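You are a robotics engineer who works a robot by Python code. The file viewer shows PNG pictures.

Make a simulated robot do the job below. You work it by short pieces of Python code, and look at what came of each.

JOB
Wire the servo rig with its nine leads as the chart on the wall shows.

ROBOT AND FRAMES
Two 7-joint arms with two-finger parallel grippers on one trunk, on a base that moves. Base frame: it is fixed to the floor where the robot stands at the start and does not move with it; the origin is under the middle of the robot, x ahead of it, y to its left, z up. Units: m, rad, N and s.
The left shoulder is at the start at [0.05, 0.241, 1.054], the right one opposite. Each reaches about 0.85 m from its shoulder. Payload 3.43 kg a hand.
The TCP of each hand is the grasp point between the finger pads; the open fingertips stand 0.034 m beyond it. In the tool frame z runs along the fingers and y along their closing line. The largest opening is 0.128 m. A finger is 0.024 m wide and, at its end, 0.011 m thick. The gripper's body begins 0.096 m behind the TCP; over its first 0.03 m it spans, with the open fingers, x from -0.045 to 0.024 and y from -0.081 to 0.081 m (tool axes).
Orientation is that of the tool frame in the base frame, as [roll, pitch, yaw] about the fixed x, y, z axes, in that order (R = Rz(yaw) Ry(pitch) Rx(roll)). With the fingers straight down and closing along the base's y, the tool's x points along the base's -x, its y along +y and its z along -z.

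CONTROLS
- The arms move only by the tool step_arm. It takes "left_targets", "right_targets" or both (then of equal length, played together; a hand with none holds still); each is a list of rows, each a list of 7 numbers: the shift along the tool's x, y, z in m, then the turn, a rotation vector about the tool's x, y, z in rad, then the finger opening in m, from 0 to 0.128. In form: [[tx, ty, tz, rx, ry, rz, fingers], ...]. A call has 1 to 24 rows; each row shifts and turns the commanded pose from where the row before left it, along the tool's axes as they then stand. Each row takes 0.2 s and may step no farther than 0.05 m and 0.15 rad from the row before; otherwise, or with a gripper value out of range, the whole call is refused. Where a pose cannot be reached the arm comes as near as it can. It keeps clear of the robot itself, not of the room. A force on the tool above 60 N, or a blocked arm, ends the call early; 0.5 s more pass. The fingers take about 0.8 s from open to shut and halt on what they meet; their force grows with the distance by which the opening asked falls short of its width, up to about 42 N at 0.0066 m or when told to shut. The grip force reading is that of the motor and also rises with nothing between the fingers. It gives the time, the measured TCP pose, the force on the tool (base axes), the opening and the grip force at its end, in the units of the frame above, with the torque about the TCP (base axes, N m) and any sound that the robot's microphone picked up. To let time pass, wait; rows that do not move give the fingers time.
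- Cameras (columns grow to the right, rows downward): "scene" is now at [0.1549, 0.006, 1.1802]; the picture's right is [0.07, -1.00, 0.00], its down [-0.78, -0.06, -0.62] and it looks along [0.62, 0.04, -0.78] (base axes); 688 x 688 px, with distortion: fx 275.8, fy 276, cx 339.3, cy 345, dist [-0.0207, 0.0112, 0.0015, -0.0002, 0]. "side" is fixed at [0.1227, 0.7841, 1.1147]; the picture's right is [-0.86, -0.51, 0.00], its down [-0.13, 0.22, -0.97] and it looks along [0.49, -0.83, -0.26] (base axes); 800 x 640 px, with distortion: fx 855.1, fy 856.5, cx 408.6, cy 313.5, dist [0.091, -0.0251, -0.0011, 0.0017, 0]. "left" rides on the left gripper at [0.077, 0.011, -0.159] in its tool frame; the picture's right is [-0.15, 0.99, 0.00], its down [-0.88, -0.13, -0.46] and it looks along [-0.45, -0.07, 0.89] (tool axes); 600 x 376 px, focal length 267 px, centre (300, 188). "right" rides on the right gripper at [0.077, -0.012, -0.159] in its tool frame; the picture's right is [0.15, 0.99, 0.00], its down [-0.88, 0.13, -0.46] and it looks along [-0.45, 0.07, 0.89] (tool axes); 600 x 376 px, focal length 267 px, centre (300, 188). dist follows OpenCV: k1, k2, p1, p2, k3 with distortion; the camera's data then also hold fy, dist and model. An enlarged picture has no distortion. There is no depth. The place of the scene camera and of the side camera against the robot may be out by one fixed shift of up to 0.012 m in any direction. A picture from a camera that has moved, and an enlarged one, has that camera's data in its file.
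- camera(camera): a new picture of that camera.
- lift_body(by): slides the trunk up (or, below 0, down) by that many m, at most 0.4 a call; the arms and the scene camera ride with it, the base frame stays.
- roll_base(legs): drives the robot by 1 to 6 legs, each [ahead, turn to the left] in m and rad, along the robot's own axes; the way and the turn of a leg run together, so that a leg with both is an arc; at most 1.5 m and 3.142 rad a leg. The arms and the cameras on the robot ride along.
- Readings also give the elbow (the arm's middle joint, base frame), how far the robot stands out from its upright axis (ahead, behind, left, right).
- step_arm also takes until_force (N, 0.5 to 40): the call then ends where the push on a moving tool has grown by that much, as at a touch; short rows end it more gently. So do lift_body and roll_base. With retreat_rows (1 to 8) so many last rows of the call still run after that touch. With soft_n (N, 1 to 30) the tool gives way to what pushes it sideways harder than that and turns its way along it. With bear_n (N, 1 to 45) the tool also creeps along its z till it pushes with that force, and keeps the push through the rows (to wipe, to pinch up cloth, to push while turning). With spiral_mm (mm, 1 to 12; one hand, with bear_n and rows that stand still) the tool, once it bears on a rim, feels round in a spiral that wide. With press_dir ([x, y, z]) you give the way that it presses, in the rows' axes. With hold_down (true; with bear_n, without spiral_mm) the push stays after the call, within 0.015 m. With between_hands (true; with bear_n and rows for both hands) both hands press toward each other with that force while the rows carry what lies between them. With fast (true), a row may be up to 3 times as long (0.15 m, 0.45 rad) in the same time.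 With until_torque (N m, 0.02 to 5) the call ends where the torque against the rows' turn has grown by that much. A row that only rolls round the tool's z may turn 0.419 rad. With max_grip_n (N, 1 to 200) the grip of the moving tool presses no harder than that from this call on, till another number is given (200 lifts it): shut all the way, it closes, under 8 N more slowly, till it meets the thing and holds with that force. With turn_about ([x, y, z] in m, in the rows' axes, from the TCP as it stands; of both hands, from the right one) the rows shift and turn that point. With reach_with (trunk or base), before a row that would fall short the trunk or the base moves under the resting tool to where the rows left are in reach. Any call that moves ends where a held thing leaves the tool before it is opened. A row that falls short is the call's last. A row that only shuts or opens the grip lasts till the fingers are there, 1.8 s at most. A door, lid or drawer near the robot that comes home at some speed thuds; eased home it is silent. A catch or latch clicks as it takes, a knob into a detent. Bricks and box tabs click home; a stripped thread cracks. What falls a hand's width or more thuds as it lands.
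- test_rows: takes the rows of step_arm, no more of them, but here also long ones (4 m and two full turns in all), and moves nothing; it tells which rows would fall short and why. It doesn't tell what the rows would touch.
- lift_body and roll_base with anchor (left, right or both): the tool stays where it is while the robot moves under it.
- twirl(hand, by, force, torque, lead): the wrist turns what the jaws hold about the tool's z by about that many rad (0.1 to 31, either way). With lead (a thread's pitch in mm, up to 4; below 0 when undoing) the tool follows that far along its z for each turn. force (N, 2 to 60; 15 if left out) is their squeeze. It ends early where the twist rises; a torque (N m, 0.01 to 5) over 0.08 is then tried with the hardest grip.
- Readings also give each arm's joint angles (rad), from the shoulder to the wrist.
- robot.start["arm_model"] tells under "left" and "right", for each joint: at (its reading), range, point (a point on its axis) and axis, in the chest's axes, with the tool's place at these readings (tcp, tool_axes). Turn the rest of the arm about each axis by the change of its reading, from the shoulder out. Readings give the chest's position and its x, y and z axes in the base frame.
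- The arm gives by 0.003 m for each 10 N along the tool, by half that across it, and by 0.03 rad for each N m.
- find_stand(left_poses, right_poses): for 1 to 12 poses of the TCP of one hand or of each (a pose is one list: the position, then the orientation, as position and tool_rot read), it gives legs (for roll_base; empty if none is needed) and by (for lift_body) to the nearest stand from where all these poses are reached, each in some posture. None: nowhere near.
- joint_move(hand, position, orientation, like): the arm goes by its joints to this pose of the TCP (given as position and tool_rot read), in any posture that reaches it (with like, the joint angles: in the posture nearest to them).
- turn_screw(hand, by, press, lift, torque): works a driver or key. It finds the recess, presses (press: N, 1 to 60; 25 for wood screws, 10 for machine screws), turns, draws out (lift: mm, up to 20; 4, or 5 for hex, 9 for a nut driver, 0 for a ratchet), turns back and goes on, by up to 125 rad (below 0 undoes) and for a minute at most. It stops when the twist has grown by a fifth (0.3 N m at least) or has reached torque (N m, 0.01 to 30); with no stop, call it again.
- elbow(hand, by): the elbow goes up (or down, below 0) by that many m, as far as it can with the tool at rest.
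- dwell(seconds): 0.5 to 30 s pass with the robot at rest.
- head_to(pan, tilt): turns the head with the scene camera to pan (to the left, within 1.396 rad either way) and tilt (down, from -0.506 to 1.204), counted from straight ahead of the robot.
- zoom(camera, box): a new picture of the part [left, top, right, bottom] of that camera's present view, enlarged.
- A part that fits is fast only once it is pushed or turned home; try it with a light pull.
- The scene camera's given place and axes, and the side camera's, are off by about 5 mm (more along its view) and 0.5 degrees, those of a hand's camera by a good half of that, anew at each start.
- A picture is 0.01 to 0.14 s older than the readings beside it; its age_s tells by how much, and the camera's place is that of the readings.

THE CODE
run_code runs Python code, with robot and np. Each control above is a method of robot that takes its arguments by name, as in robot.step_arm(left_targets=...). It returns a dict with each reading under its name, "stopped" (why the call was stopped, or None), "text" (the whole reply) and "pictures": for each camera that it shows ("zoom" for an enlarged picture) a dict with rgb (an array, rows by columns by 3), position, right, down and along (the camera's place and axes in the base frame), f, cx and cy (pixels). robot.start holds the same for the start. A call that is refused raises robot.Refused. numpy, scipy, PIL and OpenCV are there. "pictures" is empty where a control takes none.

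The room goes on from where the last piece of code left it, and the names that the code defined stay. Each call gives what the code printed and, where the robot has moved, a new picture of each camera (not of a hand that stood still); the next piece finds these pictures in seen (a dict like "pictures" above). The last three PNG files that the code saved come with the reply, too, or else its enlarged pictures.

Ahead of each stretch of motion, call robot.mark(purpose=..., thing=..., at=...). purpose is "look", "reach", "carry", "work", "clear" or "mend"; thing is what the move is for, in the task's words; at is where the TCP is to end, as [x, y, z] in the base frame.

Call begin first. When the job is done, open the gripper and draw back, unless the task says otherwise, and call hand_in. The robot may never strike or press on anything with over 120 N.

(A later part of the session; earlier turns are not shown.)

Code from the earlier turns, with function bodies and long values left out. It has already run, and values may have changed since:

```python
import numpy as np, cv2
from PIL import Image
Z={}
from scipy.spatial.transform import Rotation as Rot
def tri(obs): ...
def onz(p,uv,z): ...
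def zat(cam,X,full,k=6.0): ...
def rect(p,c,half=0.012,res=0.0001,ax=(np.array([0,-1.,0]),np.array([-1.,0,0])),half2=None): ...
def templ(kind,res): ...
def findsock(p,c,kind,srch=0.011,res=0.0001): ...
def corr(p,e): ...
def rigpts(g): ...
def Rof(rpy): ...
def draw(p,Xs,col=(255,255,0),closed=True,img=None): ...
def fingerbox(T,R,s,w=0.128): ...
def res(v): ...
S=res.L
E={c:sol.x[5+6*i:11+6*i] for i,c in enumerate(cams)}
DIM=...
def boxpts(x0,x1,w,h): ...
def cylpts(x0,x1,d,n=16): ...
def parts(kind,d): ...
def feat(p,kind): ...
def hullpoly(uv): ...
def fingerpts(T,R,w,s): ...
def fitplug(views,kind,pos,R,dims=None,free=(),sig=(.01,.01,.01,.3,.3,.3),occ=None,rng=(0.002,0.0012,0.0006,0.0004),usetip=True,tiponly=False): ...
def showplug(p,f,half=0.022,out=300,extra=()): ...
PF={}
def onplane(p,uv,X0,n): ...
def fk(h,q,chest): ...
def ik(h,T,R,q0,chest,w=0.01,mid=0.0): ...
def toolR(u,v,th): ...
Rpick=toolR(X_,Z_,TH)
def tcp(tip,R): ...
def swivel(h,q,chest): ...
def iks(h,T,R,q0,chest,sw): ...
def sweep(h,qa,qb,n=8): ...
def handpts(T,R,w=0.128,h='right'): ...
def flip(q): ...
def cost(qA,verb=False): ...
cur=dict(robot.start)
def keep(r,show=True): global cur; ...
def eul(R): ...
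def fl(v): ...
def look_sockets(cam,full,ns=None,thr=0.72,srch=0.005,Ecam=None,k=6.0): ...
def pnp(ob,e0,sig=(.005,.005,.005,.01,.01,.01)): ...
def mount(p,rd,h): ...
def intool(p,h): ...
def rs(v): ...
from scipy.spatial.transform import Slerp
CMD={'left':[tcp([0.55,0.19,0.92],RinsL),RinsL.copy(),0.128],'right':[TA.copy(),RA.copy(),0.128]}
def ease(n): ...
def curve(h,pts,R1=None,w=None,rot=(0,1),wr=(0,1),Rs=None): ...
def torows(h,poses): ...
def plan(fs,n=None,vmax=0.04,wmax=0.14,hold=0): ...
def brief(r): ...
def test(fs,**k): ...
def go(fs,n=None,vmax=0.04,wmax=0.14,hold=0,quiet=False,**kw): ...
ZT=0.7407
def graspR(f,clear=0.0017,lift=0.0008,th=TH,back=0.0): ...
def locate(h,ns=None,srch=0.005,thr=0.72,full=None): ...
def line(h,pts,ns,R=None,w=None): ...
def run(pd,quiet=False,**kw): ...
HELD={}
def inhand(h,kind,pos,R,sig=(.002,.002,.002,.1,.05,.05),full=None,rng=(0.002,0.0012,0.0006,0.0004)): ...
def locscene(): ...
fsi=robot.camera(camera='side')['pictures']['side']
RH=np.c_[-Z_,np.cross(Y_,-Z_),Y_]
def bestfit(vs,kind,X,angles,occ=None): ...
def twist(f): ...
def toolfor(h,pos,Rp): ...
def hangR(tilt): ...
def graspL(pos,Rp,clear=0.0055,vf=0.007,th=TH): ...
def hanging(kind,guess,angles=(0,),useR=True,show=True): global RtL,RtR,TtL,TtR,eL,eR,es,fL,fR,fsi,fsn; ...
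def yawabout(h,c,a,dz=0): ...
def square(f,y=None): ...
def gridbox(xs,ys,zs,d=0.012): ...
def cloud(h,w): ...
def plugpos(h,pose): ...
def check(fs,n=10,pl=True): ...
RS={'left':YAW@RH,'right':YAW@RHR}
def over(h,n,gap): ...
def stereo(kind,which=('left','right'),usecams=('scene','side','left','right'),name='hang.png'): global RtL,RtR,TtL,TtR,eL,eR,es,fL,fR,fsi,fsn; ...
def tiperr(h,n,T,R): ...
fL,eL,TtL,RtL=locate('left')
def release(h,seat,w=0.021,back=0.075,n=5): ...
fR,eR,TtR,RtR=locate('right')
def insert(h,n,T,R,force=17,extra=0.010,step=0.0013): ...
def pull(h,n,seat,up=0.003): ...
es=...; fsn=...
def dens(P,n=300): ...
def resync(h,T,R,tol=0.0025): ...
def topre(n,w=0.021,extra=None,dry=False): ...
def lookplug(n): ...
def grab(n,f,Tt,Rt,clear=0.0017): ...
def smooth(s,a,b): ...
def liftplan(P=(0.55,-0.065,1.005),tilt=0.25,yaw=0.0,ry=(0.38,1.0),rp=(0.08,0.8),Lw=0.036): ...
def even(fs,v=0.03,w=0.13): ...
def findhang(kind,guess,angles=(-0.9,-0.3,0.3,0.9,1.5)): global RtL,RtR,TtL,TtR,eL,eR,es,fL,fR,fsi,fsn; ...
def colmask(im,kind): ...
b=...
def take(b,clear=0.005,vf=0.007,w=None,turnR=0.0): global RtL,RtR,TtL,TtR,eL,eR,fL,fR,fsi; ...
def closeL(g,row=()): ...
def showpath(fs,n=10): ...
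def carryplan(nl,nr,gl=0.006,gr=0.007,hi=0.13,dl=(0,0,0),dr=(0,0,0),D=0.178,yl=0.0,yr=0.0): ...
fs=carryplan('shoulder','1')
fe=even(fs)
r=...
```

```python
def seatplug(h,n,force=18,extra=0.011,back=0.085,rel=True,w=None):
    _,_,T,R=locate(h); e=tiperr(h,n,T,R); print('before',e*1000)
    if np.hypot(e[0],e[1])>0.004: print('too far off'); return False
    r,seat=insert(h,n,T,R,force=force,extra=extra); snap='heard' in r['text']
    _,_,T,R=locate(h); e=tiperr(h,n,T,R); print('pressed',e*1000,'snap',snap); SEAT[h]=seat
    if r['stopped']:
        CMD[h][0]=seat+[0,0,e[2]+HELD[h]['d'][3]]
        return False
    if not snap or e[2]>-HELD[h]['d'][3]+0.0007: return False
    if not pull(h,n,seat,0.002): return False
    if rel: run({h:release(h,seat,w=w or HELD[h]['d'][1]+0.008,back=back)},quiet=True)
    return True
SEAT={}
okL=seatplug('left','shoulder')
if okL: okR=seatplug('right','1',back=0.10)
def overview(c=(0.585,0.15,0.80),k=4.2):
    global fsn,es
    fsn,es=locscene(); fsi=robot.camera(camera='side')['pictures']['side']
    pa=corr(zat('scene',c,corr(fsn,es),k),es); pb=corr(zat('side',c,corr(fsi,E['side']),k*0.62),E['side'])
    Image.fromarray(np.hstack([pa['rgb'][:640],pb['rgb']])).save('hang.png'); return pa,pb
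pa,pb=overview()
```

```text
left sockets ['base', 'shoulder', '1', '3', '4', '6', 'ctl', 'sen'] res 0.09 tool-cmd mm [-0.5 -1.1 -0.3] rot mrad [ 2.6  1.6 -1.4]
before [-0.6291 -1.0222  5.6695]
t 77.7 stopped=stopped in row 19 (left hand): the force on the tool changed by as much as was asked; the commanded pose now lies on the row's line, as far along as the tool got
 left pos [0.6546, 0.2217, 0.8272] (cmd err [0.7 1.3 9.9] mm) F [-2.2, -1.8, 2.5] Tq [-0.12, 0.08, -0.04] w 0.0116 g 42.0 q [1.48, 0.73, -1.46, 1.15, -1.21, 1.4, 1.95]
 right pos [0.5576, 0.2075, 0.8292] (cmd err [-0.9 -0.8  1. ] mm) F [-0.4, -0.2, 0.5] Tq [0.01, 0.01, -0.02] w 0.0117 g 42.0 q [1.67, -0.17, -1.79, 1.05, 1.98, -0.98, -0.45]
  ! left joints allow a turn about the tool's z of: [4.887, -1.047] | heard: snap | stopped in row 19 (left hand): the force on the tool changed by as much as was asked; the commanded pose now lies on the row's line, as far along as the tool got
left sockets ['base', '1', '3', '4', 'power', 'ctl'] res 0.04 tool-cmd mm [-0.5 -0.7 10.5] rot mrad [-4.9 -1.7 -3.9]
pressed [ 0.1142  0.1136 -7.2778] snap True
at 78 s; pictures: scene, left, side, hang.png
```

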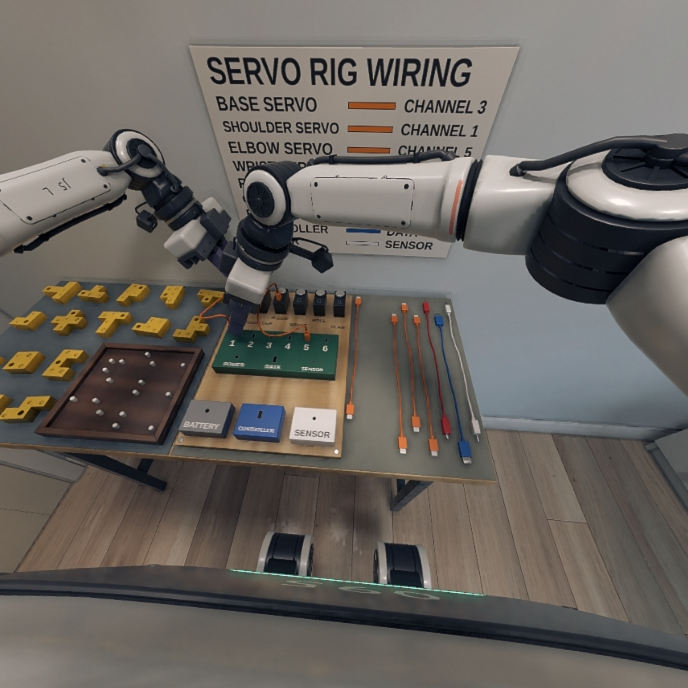

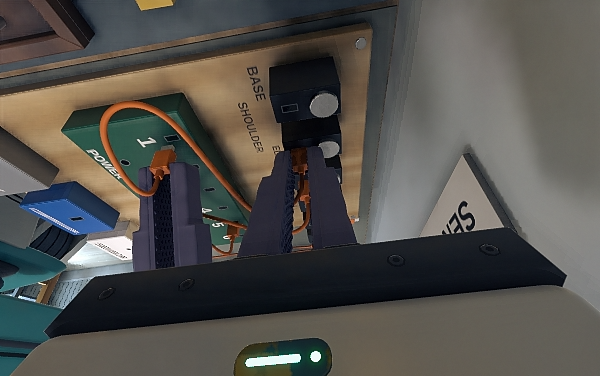

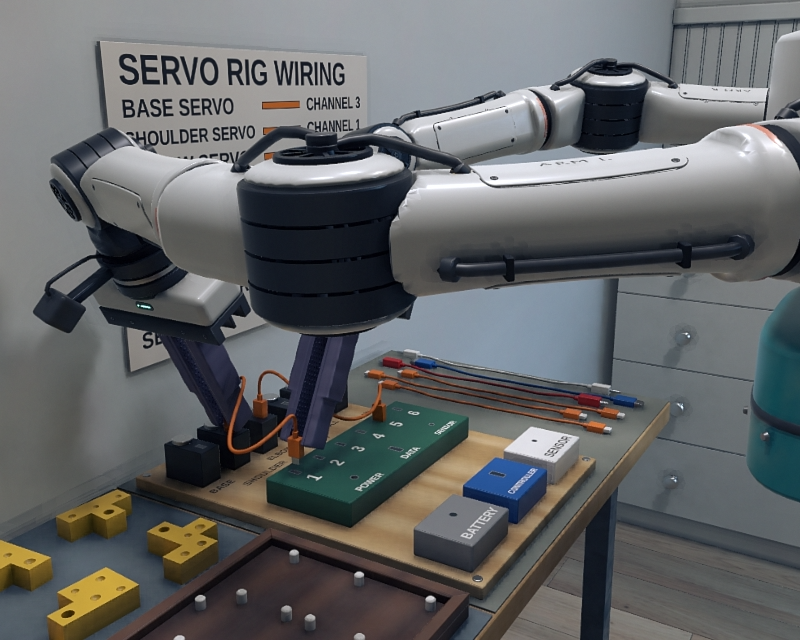

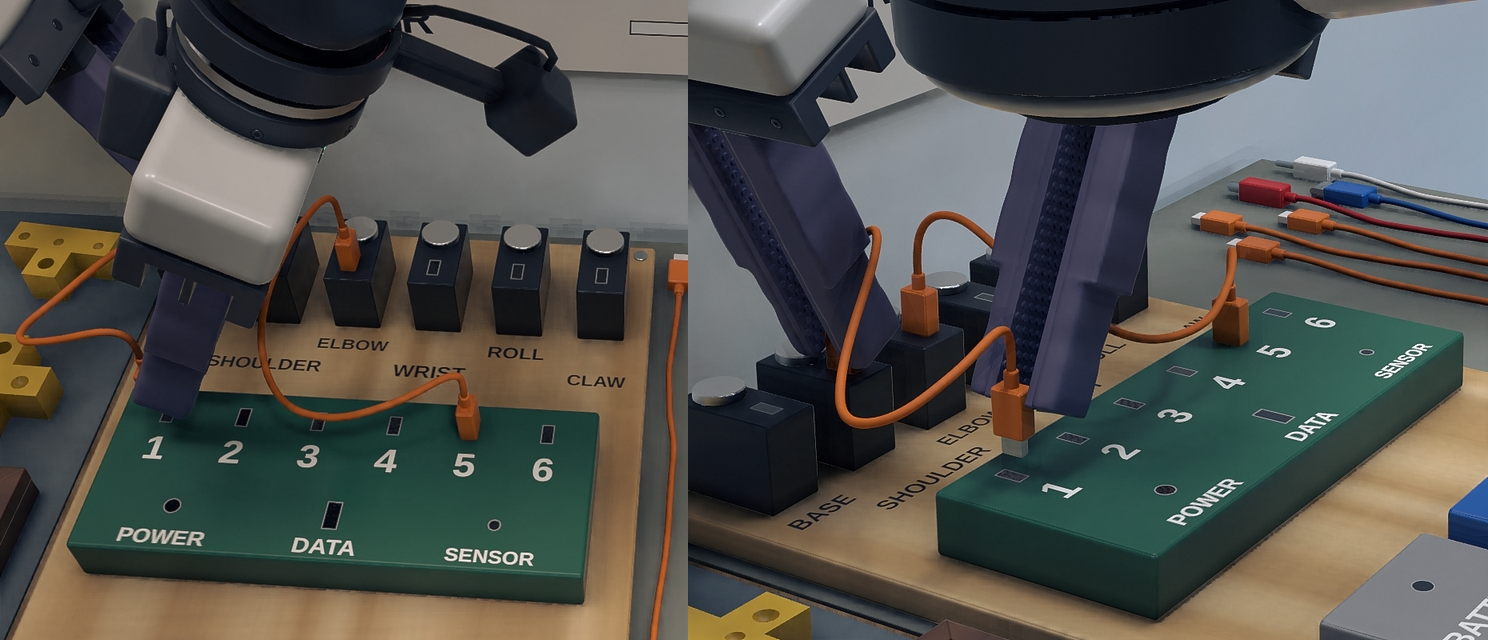

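```python
def seatplug(h,n,force=22,extra=0.0098,back=0.085,rel=True,w=None):
    _,_,T,R=locate(h); e=tiperr(h,n,T,R); print('before',e*1000)
    if np.hypot(e[0],e[1])>0.004: print('too far off'); return False
    r,seat=insert(h,n,T,R,force=force,extra=extra); snap='snap' in r['text'] or 'click' in r['text']
    _,_,T,R=locate(h); e=tiperr(h,n,T,R); print('pressed',e*1000,'snap',snap); SEAT[h]=seat
    if r['stopped']: CMD[h][0]=seat+[0,0,e[2]+HELD[h]['d'][3]-r[h+'_force'][2]*0.0005]
    if not snap or e[2]>-HELD[h]['d'][3]+0.0007: return False
    return finish(h,n,back,rel,w)
def finish(h,n,back=0.085,rel=True,w=None):
    if not pull(h,n,SEAT[h],0.002): return False
    if rel: run({h:release(h,SEAT[h],w=w or HELD[h]['d'][1]+0.008,back=back)},quiet=True)
    return True
CMD['left'][0]=CMD['left'][0]-[0,0,0.0012]
okL=finish('left','shoulder')
if okL: okR=seatplug('right','1',back=0.10)
pa,pb=overview()
```

```text
t 78.9 stopped=None
 left pos [0.6546, 0.2215, 0.8273] (cmd err [ 0.7  1.1 -3. ] mm) F [1.1, -3.1, -3.3] Tq [-0.15, -0.07, 0.01] w 0.0116 g 42.5 q [1.48, 0.73, -1.46, 1.16, -1.22, 1.4, 1.96]
 right pos [0.558, 0.2075, 0.8288] (cmd err [-0.5 -0.8  0.6] mm) F [-0.6, 0.1, -0.1] Tq [0.0, -0.02, -0.01] w 0.0117 g 42.2 q [1.67, -0.17, -1.79, 1.05, 1.98, -0.98, -0.45]
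  ! left_mean force: [0.79, -3.7, -2.39] | right_mean force: [0.14, 0.19, -0.05] | left joints allow a turn about the tool's z of: [4.887, -1.047]
left sockets ['base', '1', '3', '4', 'power', 'ctl'] res 0.06 tool-cmd mm [-0.6 -0.9 -2.4] rot mrad [ 0.9 -1.6 -3.6]
after pull tip-socket [ 0.0958  0.1644 -7.2385]
right sockets ['base', '1', '2', '3', '4', 'power', 'data', 'batt', 'ctl'] res 0.07 tool-cmd mm [-1.4 -0.1  0.8] rot mrad [-2.1 -2.4 -0.8]
before [-1.3211 -0.1563  7.7379]
t 84.7 stopped=None
 left pos [0.6533, 0.2583, 0.9113] (cmd err [-0.6 -1.1  1. ] mm) F [0.3, 0.4, 0.9] Tq [-0.01, -0.01, 0.02] w 0.0208 g 0.0 q [1.61, 0.76, -1.42, 1.08, -1.18, 1.59, 1.93]
 right pos [0.5595, 0.2075, 0.8138] (cmd err [-0.3 -1.  10.4] mm) F [-3.3, -4.5, 17.6] Tq [0.34, 0.06, 0.08] w 0.0117 g 42.3 q [1.63, -0.17, -1.79, 1.04, 1.96, -0.95, -0.47]
  ! right joints allow a turn about the tool's z of: [3.491, -2.443] | heard: snap
right sockets ['2', '3', '4', 'power', 'data', 'batt'] res 0.06 tool-cmd mm [-1.4 -0.6 10.2] rot mrad [12.4 -4.6 -0.4]
pressed [ 0.1335  0.1532 -7.2138] snap True
t 86.0 stopped=None
 left pos [0.653, 0.2598, 0.9097] (cmd err [-0.9  0.4 -0.6] mm) F [-0.2, -0.2, -0.4] Tq [-0.03, -0.02, 0.01] w 0.0208 g 0.0 q [1.62, 0.76, -1.42, 1.08, -1.18, 1.59, 1.93]
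 right pos [0.5599, 0.2079, 0.8136] (cmd err [ 0.1 -0.6 -1.6] mm) F [-0.3, 0.5, -1.6] Tq [-0.01, -0.03, 0.03] w 0.0117 g 41.5 q [1.64, -0.18, -1.79, 1.03, 1.95, -0.97, -0.46]
  ! left_mean force: [-0.07, -0.06, 0.23] | right_mean force: [0.15, 0.66, -1.87] | right joints allow a turn about the tool's z of: [3.491, -2.443]
right sockets ['base', '2', '3', '4', 'power', 'data', 'batt', 'ctl'] res 0.07 tool-cmd mm [-1.4  0.1 -1.1] rot mrad [-3.5 -3.1 -0.4]
after pull tip-socket [ 0.1074  0.0648 -7.1325]
at 88 s; pictures: scene, right, left, side, hang.png
```

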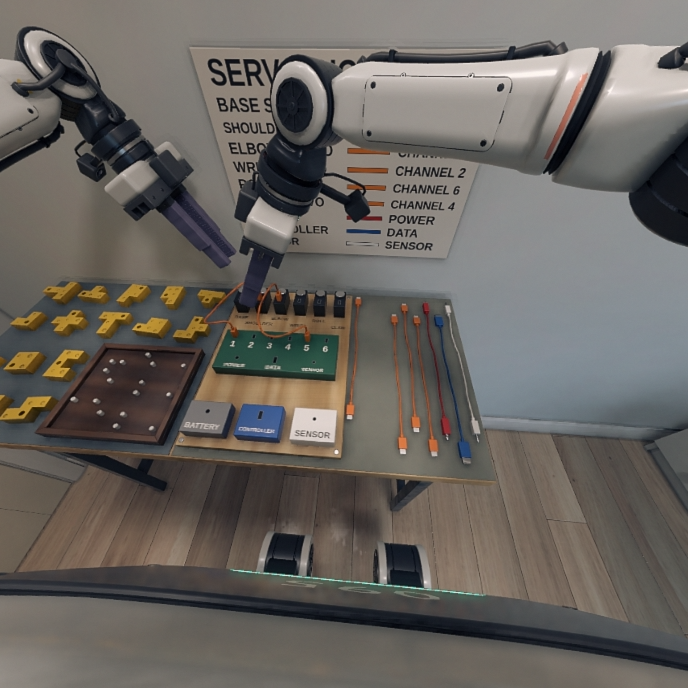

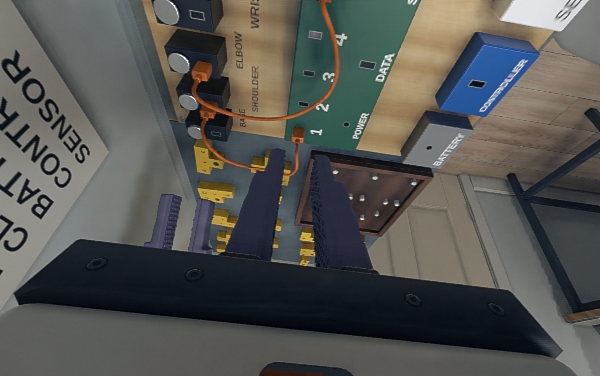

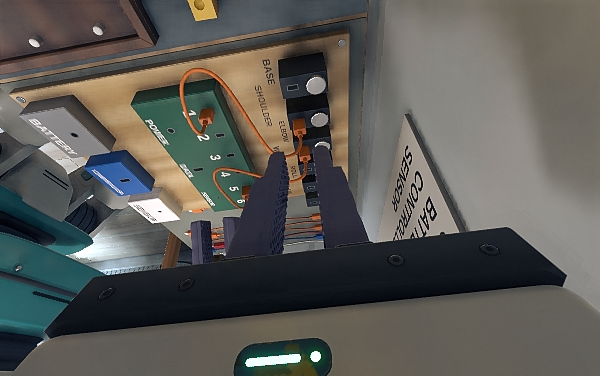

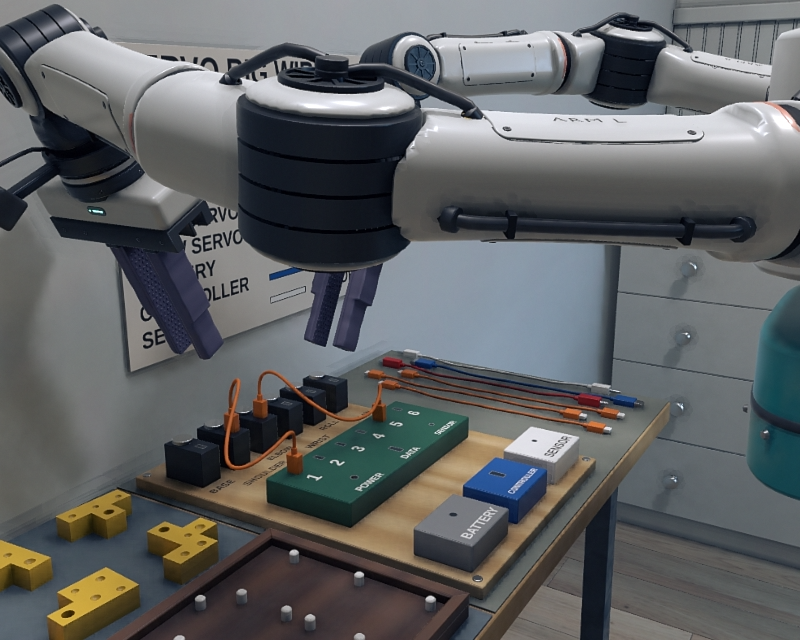

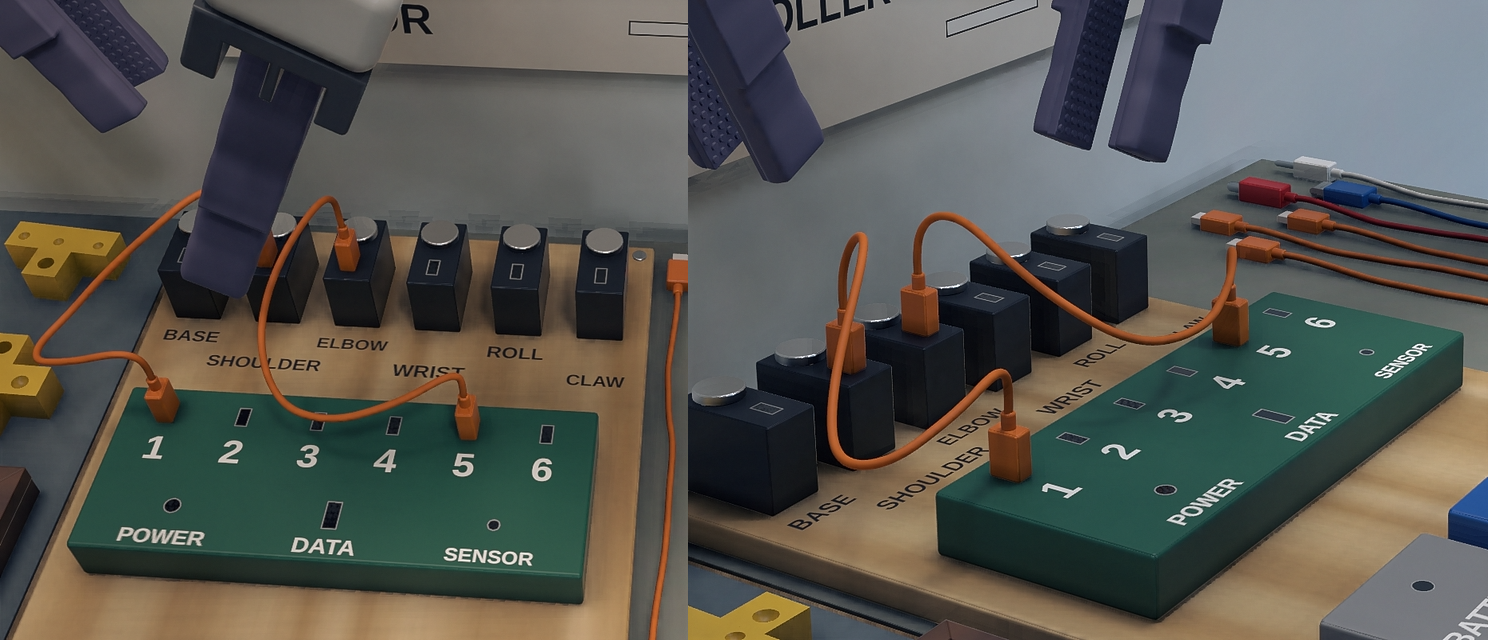

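```python
p=corr(zat('scene',[0.66,0.005,0.745],corr(fsn,es),6),es)
ims=[]
for z in (0.7527,0.7435):
    im,X=rect(p,[0.67,0.005,z],0.025,0.0001,half2=0.055); im=im.copy()
    for y in np.arange(-0.015,0.03,0.005):
        j=int(round((0.005-y)/0.0001))+250; cv2.line(im,(j,0),(j,1100),(255,255,0) if abs(y)>1e-6 else (0,255,255),1)
    ims.append(im)
Image.fromarray(np.hstack(ims)).save('hang.png')
print('board corner',tri([(corr(Z['rig'],E['scene']),(607,620)),(corr(Z['s_leads'],E['side']),(640,456))]))
```

```text
board corner (array([0.3558, 0.0137, 0.7509]), [np.float64(0.0005163046445881114), np.float64(0.0005163046445881027)])
at 88 s; pictures: hang.png
```

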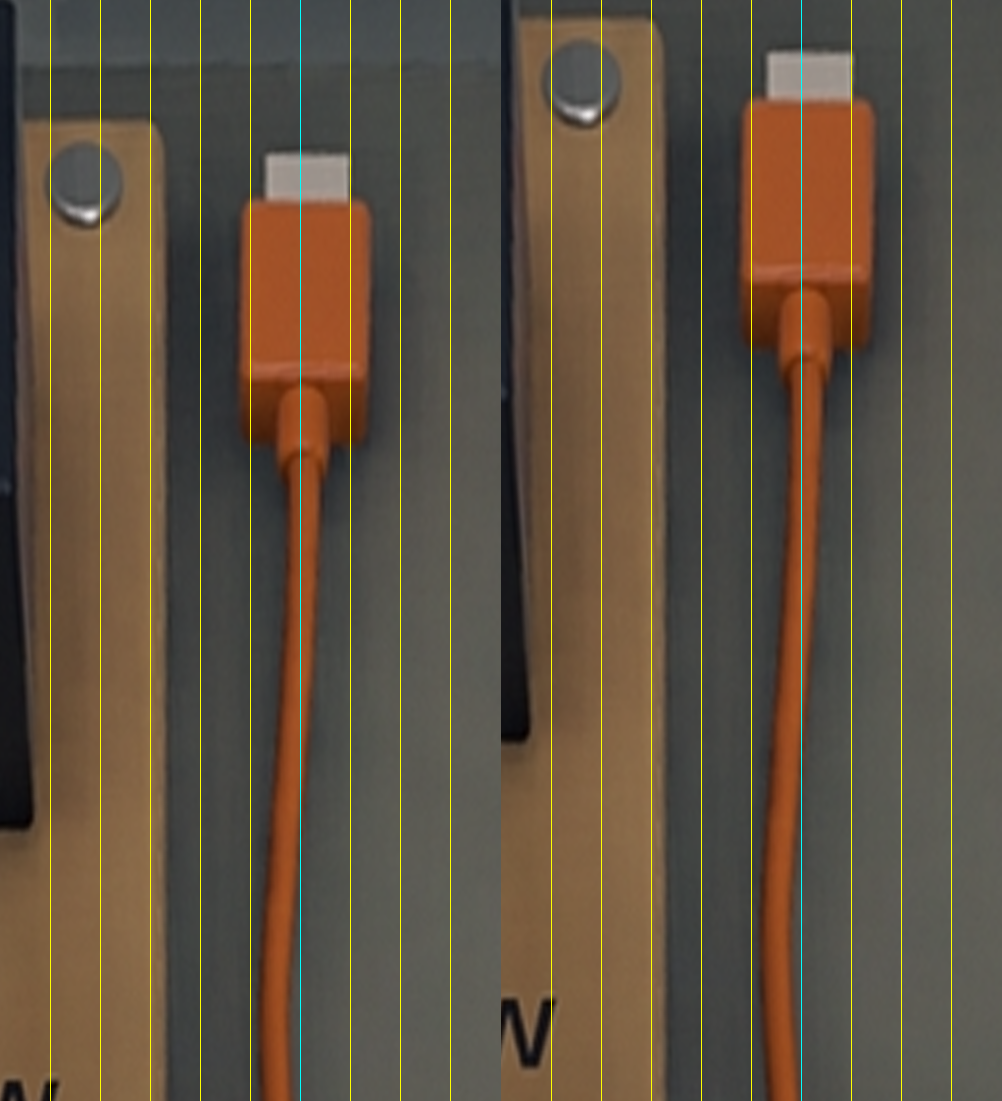

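```python
Tp=np.array([0.684,-0.0043,ZT-0.0002])-Rpick@[-0.012,0,0.034]; Tpre=Tp+[-0.004,0,0.022]; T0=CMD['right'][0]
fs={'right':curve('right',[T0+[0,-0.10,0.03],Tpre+[-0.02,-0.03,0.13],Tpre+[0,0,0.05],Tpre],Rpick,0.012,rot=(0.05,0.8),wr=(0,0.5))}
check(fs,pl=False); fe=even(fs); r=test(fe)
if 'every row' in r['text']:
    robot.mark(purpose='reach',thing='third orange lead, cable behind its far plug',at=fl(Tpre))
    r=go(fe)
    full,e,Tt,Rt=locate('right'); p=corr(zat('right',[0.69,0.003,0.752],corr(full,e),4),e); im=p['rgb'].copy()
    draw(p,[[0.66,0.0135,0.7527],[0.7125,0.0135,0.7527]],(0,255,0),False,im)
    draw(p,[[0.66,0.0008,0.7425],[0.684,-0.0005,0.7443]],(0,255,255),False,im)
    for s in(-1,1): draw(p,[Tt+Rt@q for q in[(.012,s*.006,0),(.012,s*.006,.034),(.012,s*.017,.034),(.012,s*.017,0)]],closed=False,img=im)
    Image.fromarray(cv2.resize(im,None,fx=2,fy=2)).save('hang.png'); print(Tt-Tpre)
```

```text
s, hand gap, xmax, zminL, zminR, plug distance
[[0.    0.1   0.2   0.3   0.4   0.5   0.6   0.7   0.8   0.9   1.   ]
 [0.062 0.093 0.125 0.154 0.173 0.18  0.172 0.17  0.175 0.171 0.172]
 [0.728 0.728 0.728 0.728 0.728 0.728 0.728 0.728 0.728 0.728 0.728]
 [0.875 0.875 0.875 0.875 0.875 0.875 0.875 0.875 0.875 0.875 0.875]
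 [0.873 0.88  0.881 0.878 0.868 0.855 0.839 0.823 0.807 0.784 0.763]]
20 rows: every row is in reach
t 92.5 stopped=None
 left pos [0.6529, 0.2596, 0.91] (cmd err [-1.   0.2 -0.3] mm) F [0.0, 0.3, 0.5] Tq [-0.03, 0.01, -0.04] w 0.0208 g 0.0 q [1.61, 0.76, -1.42, 1.08, -1.18, 1.59, 1.93]
 right pos [0.6544, -0.0047, 0.7908] (cmd err [-1.2 -0.4  1.7] mm) F [0.0, 0.8, -0.2] Tq [0.0, 0.02, 0.02] w 0.0129 g 0.2 q [1.74, 0.03, -2.27, 1.74, 0.5, -1.3, -0.91]
  ! right joints allow a turn about the tool's z of: [5.411, -2.269]
right sockets ['wrist', 'roll', 'claw'] res 0.02 tool-cmd mm [-0.5 -1.5  1.6] rot mrad [-2.7 -1.6 -0.6]
[-0.0005 -0.0015  0.0016]
at 92 s; pictures: scene, right, side, hang.png
```

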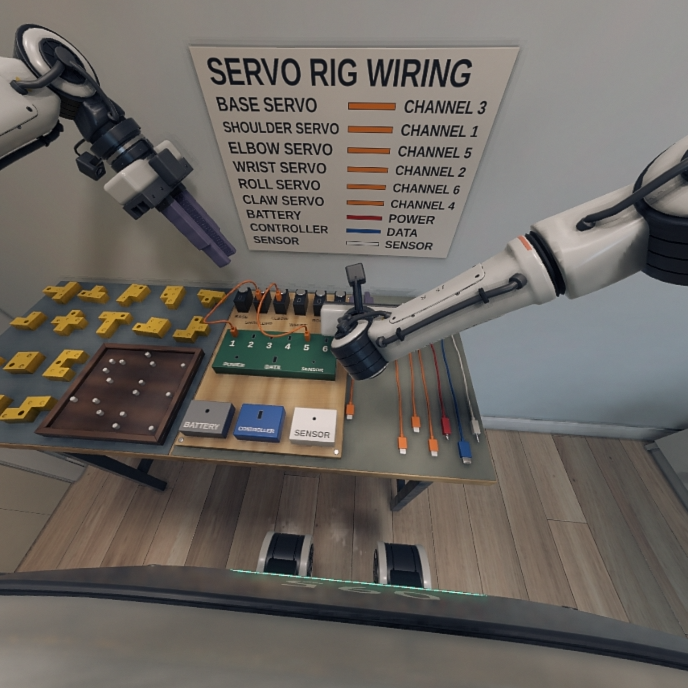

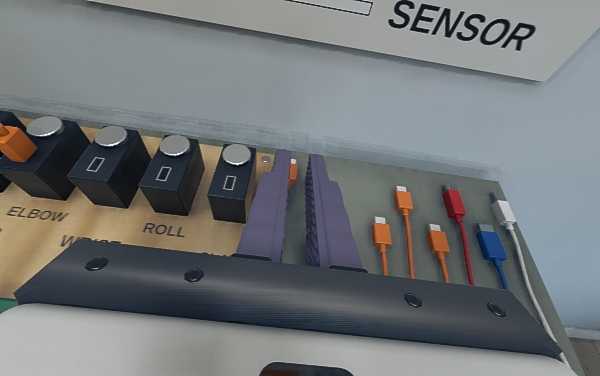

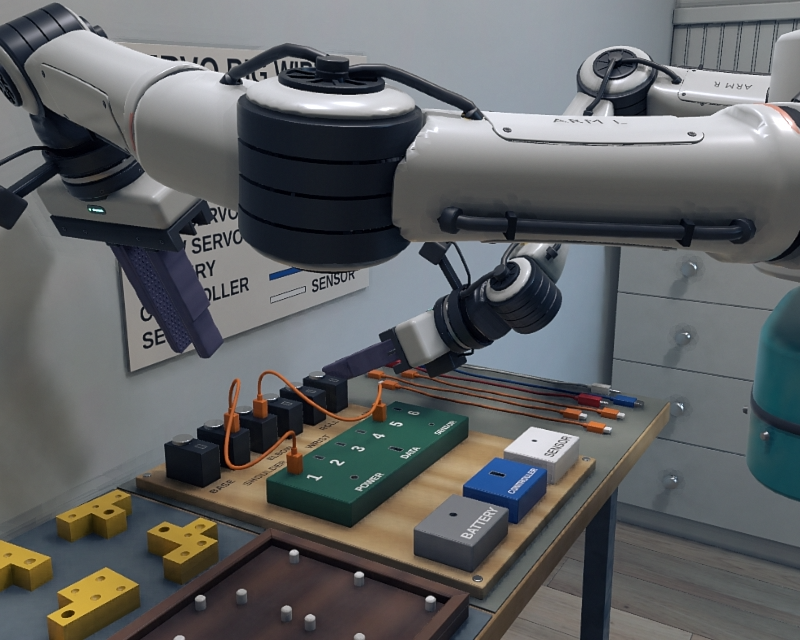

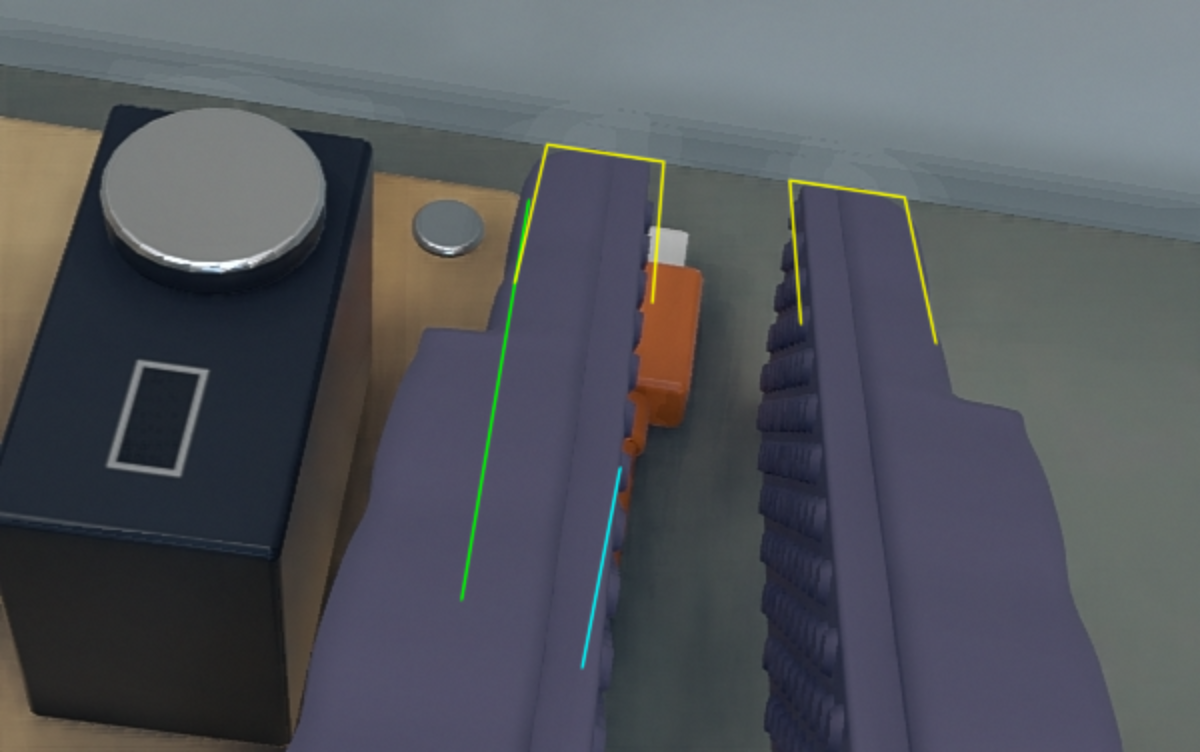

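```python
off=Tt-CMD['right'][0]; Tc=Tp+[0,-0.0005,0]-off*[1,1,0.8]
robot.mark(purpose='reach',thing='third orange lead, cable behind its far plug',at=fl(Tp))
r=run({'right':line('right',[Tc+[0,0,.015],Tc+[0,0,.005],Tc],[2,5,4])},until_force=3)
full,e,Tt,Rt=locate('right'); print((Tt-Tp)*1000)
p=corr(zat('right',[0.69,0.003,0.748],corr(full,e),4),e); Image.fromarray(cv2.resize(p['rgb'],None,fx=2,fy=2)).save('hang.png')
```

```text
t 95.0 stopped=None
 left pos [0.653, 0.26, 0.9096] (cmd err [-0.9  0.6 -0.7] mm) F [-0.6, -0.9, 0.5] Tq [-0.04, -0.01, 0.01] w 0.0208 g 0.2 q [1.61, 0.76, -1.42, 1.08, -1.18, 1.58, 1.93]
 right pos [0.6581, -0.0034, 0.7675] (cmd err [-2.  -0.1  1.7] mm) F [-0.4, 0.4, 0.6] Tq [-0.03, 0.02, 0.0] w 0.0129 g 0.1 q [1.63, 0.04, -2.25, 1.67, 0.41, -1.31, -0.95]
  ! right joints allow a turn about the tool's z of: [5.411, -2.269]
right sockets ['wrist', 'roll', 'claw'] res 0.04 tool-cmd mm [-1.9 -1.4  1.3] rot mrad [-3.2 -0.3  0.9]
[-1.3513 -0.3623  0.0747]
at 95 s; pictures: scene, right, side, hang.png
```

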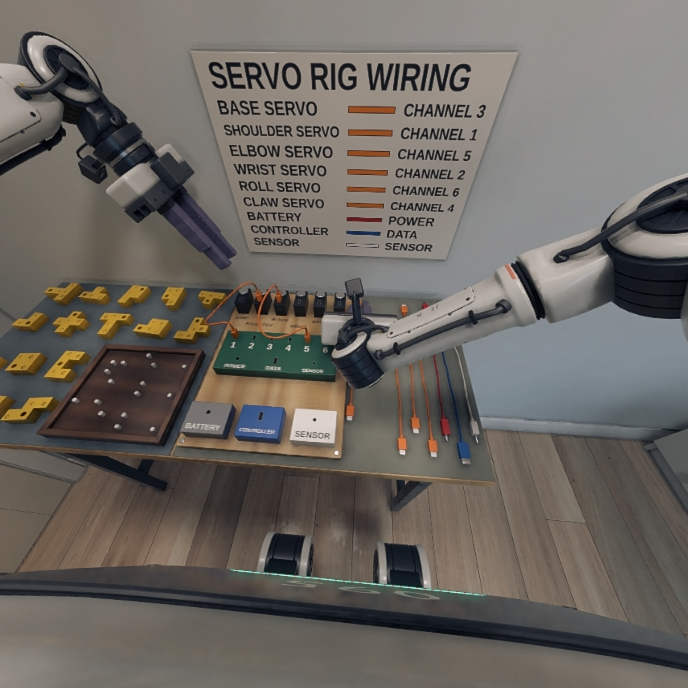

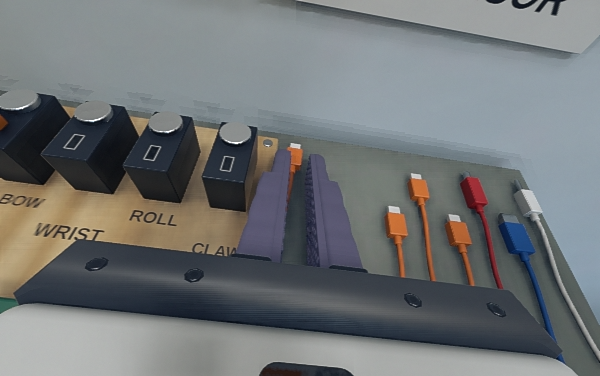

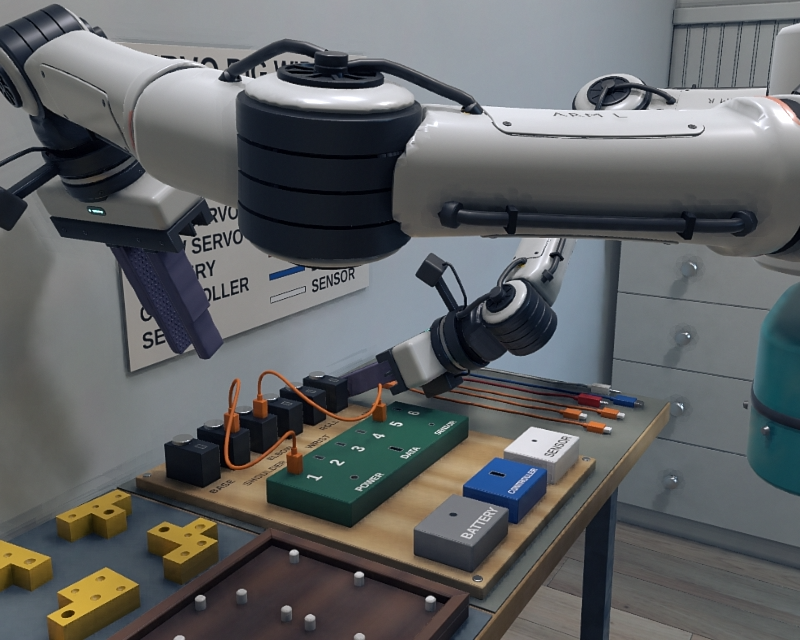

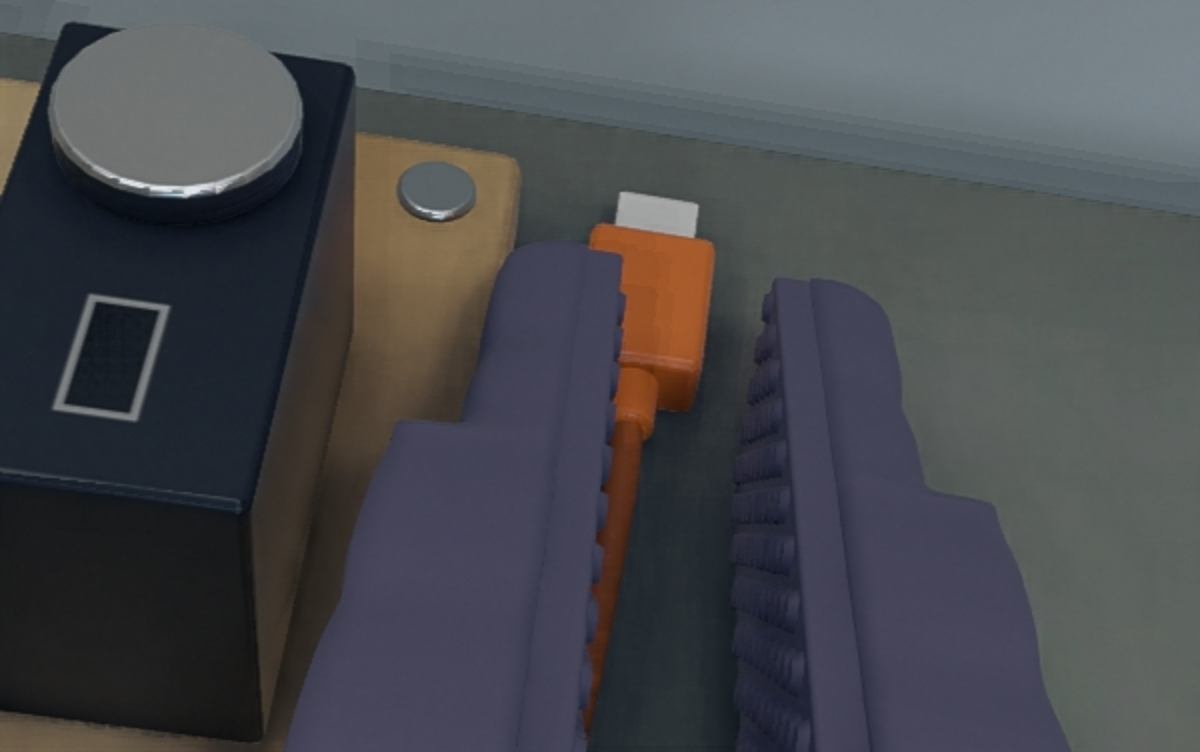

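```python
C=CMD['right'][0]+[0.002,0,0]
robot.mark(purpose='carry',thing='third orange lead: draw its far plug clear of the board',at=fl(Tp+[0,-0.012,0]))
r=run({'right':[(C,Rpick,0.0129),(C,Rpick,0.0015),(C,Rpick,0.0015)]})
D=C+[-0.001,-0.012,0]
r=run({'right':[(C+[0,-0.002,0.001],Rpick,0.0015),(C+[-.0005,-0.006,0.0015],Rpick,0.0015),(C+[-.001,-0.010,0.001],Rpick,0.0015),(D,Rpick,0.0015),(D,Rpick,0.022),(D,Rpick,0.022)]})
PF['o1']['pos']=np.array([0.7095,-0.0155,0.7446])
full,e,Tt,Rt=locate('right'); p=corr(zat('right',[0.70,-0.015,0.746],corr(full,e),6),e)
occ=[fingerpts(Tt,Rt,cur['right_grip_width'],s) for s in(-1,1)]
fits=[fitplug([p],'o',PF['o1']['pos'],Rot.from_euler('z',a).as_matrix(),occ=[occ],sig=(.004,.004,.0003,.01,.01,.3),rng=(.003,.003,.002,.0012,.0006,.0004)) for a in(0,0.2,0.4)]
for f in fits: print(f['pos'],f['R'][:,0],f['q'])
f=max(fits,key=lambda f:f['q'][0]/(f['q'][1]+.03)); Image.fromarray(showplug(p,f,0.024,600,occ)).save('hang.png')
```

```text
t 96.1 stopped=None
 left pos [0.6529, 0.26, 0.9096] (cmd err [-1.   0.6 -0.7] mm) F [0.1, 0.1, 0.5] Tq [0.0, -0.01, -0.02] w 0.0208 g 0.0 q [1.61, 0.76, -1.42, 1.08, -1.18, 1.58, 1.93]
 right pos [0.6621, -0.004, 0.7671] (cmd err [-0.  -0.7  1.3] mm) F [-0.6, 0.4, 0.0] Tq [-0.01, -0.01, -0.01] w 0.0002 g 36.0 q [1.63, 0.04, -2.24, 1.66, 0.41, -1.3, -0.95]
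  ! left_mean force: [-0.09, 0.01, 0.18] | right_mean force: [-0.45, 0.04, 1.13] | right joints allow a turn about the tool's z of: [5.411, -2.269]
t 97.8 stopped=None
 left pos [0.6529, 0.26, 0.9096] (cmd err [-1.   0.6 -0.7] mm) F [0.2, 0.3, -0.8] Tq [0.0, -0.03, -0.01] w 0.0208 g 0.1 q [1.61, 0.76, -1.42, 1.08, -1.18, 1.58, 1.93]
 right pos [0.6605, -0.0158, 0.7662] (cmd err [-0.6 -0.5  0.4] mm) F [-0.9, 0.5, -0.4] Tq [0.01, -0.01, -0.03] w 0.0223 g 0.2 q [1.6, 0.1, -2.21, 1.7, 0.36, -1.32, -0.99]
  ! left_mean force: [0.27, -0.39, -0.22] | right_mean force: [-0.47, 0.13, 0.1] | right joints allow a turn about the tool's z of: [5.236, -2.269]
right sockets ['wrist', 'roll', 'claw'] res 0.07 tool-cmd mm [-1.7 -1.8  0.7] rot mrad [-2.6  0.1  1.1]
[ 0.7062 -0.0142  0.7449] [0.9066 0.4218 0.0119] (94, 0.06435275519190077)
[ 0.7062 -0.0142  0.7449] [0.9065 0.4221 0.0121] (94, 0.06456670394268262)
[ 0.7062 -0.0142  0.7449] [0.9064 0.4223 0.0123] (94, 0.06524587103699957)
at 98 s; pictures: scene, right, side, hang.png
```

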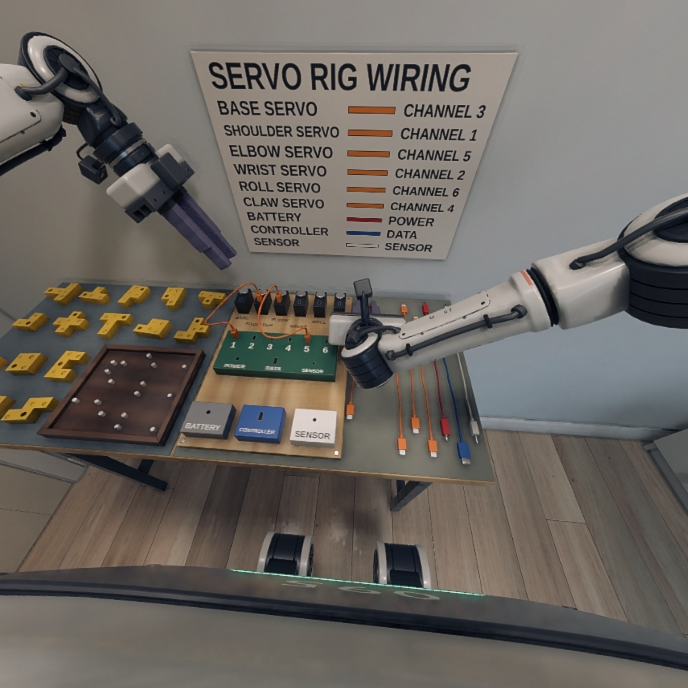

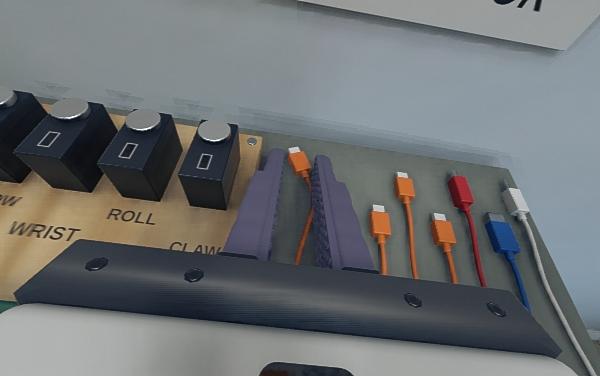

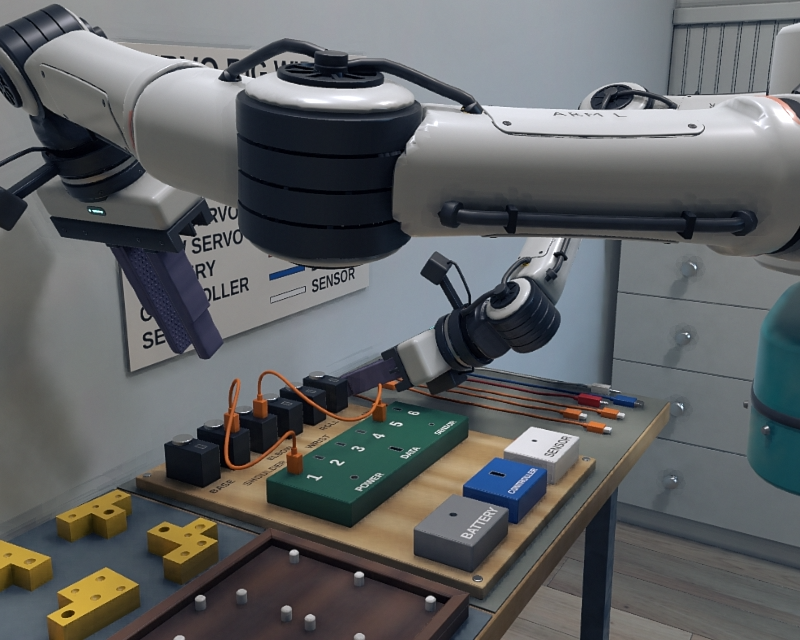

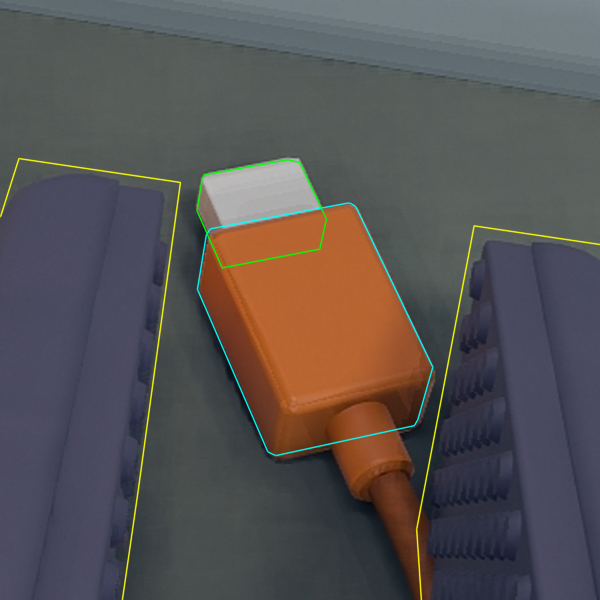

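```python
PF['o1']=f; off=Tt-CMD['right'][0]
Tg,Rg=graspR(f,lift=0.0); T0,R0,_=CMD['right']; c0=T0+R0@[-0.012,0,0.034]; c1=Tg-off+Rg@[-0.012,0,0.034]+[0,0,0.010]
SL=Slerp([0,1],Rot.from_matrix([R0,Rg]))
def fn(s):
    R=SL(smooth(s,0.25,1)).as_matrix(); c=c0+(c1-c0)*np.array([smooth(s,.25,1),smooth(s,.25,1),smooth(s,0,.35)]); return c-R@[-0.012,0,0.034],R,0.0223
robot.mark(purpose='reach',thing='third orange lead, far plug',at=fl(Tg))
r=go({'right':fn},n=6)
f,p,occ,Tt,Rt=lookplug('o1')
if f['q'][0]>60 and f['q'][1]<0.1 and f['R'][:,0]@PF['o1']['R'][:,0]>0.995:
    g=grab('o1',f,Tt,Rt)
else: Image.fromarray(showplug(p,f,0.024,600,occ)).save('hang.png')
```

```text
Traceback (most recent call last):
  File "code55", line 8, in <module>
    r=go({'right':fn},n=6)
  File "code21", line 58, in go
    r=keep(robot.step_arm(**{h+'_targets':rows[h][i:i+sz] for h in rows},**kw),False)
           ~~~~~~~~~~~~~~^^^^^^^^^^^^^^^^^^^^^^^^^^^^^^^^^^^^^^^^^^^^^^^^^^^^^
Refused: row 4 steps farther than a row can; nothing moved
at 98 s; pictures: scene, side
```

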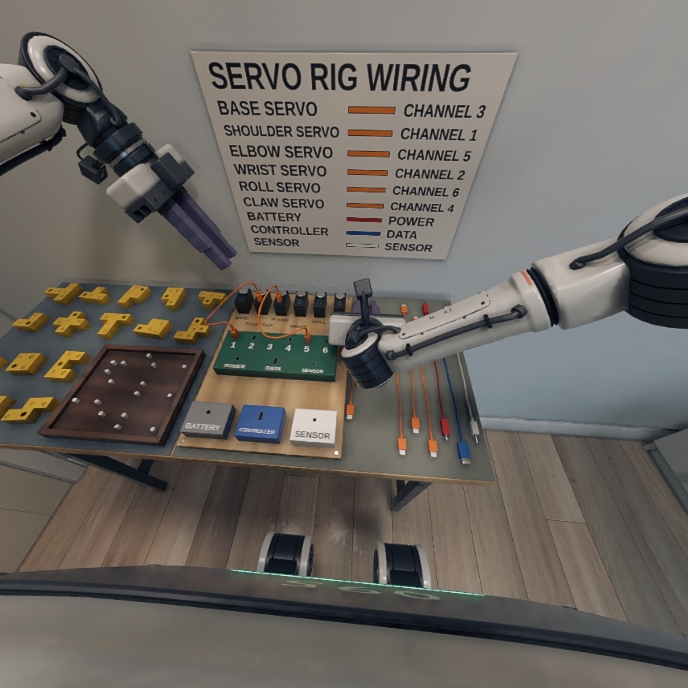

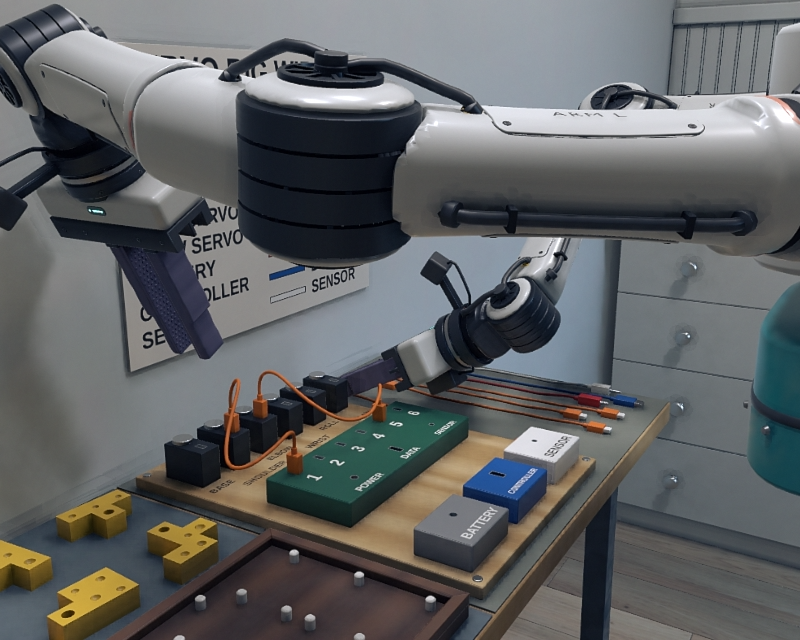

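```python
r=go({'right':fn},wmax=0.12)
f,p,occ,Tt,Rt=lookplug('o1')
if f['q'][0]>60 and f['q'][1]<0.1 and f['R'][:,0]@PF['o1']['R'][:,0]>0.995:
    g=grab('o1',f,Tt,Rt)
else: Image.fromarray(showplug(p,f,0.024,600,occ)).save('hang.png')
```

```text
t 99.7 stopped=None
 left pos [0.653, 0.2601, 0.9097] (cmd err [-0.9  0.7 -0.6] mm) F [-1.0, -0.8, -0.5] Tq [-0.01, 0.0, 0.01] w 0.0208 g 0.1 q [1.61, 0.76, -1.42, 1.08, -1.18, 1.58, 1.93]
 right pos [0.673, -0.0284, 0.778] (cmd err [-0.9 -0.2  1.5] mm) F [-0.1, -0.6, -0.8] Tq [-0.01, 0.0, 0.03] w 0.0223 g 0.1 q [1.62, 0.42, -2.21, 1.79, 0.03, -0.82, -1.18]
  ! right joints allow a turn about the tool's z of: [5.236, -2.269]
right sockets ['wrist', 'roll', 'claw', '6'] res 0.04 tool-cmd mm [-2.  -1.1  0.8] rot mrad [-7.2 -2.8  1. ]
plug [ 0.7078 -0.0137  0.7449] [0.8793 0.4761 0.0119] (9, 0.09704605821708327) moved mm [1.6146 0.5693 0.0351]
at 100 s; pictures: scene, right, side, hang.png
```

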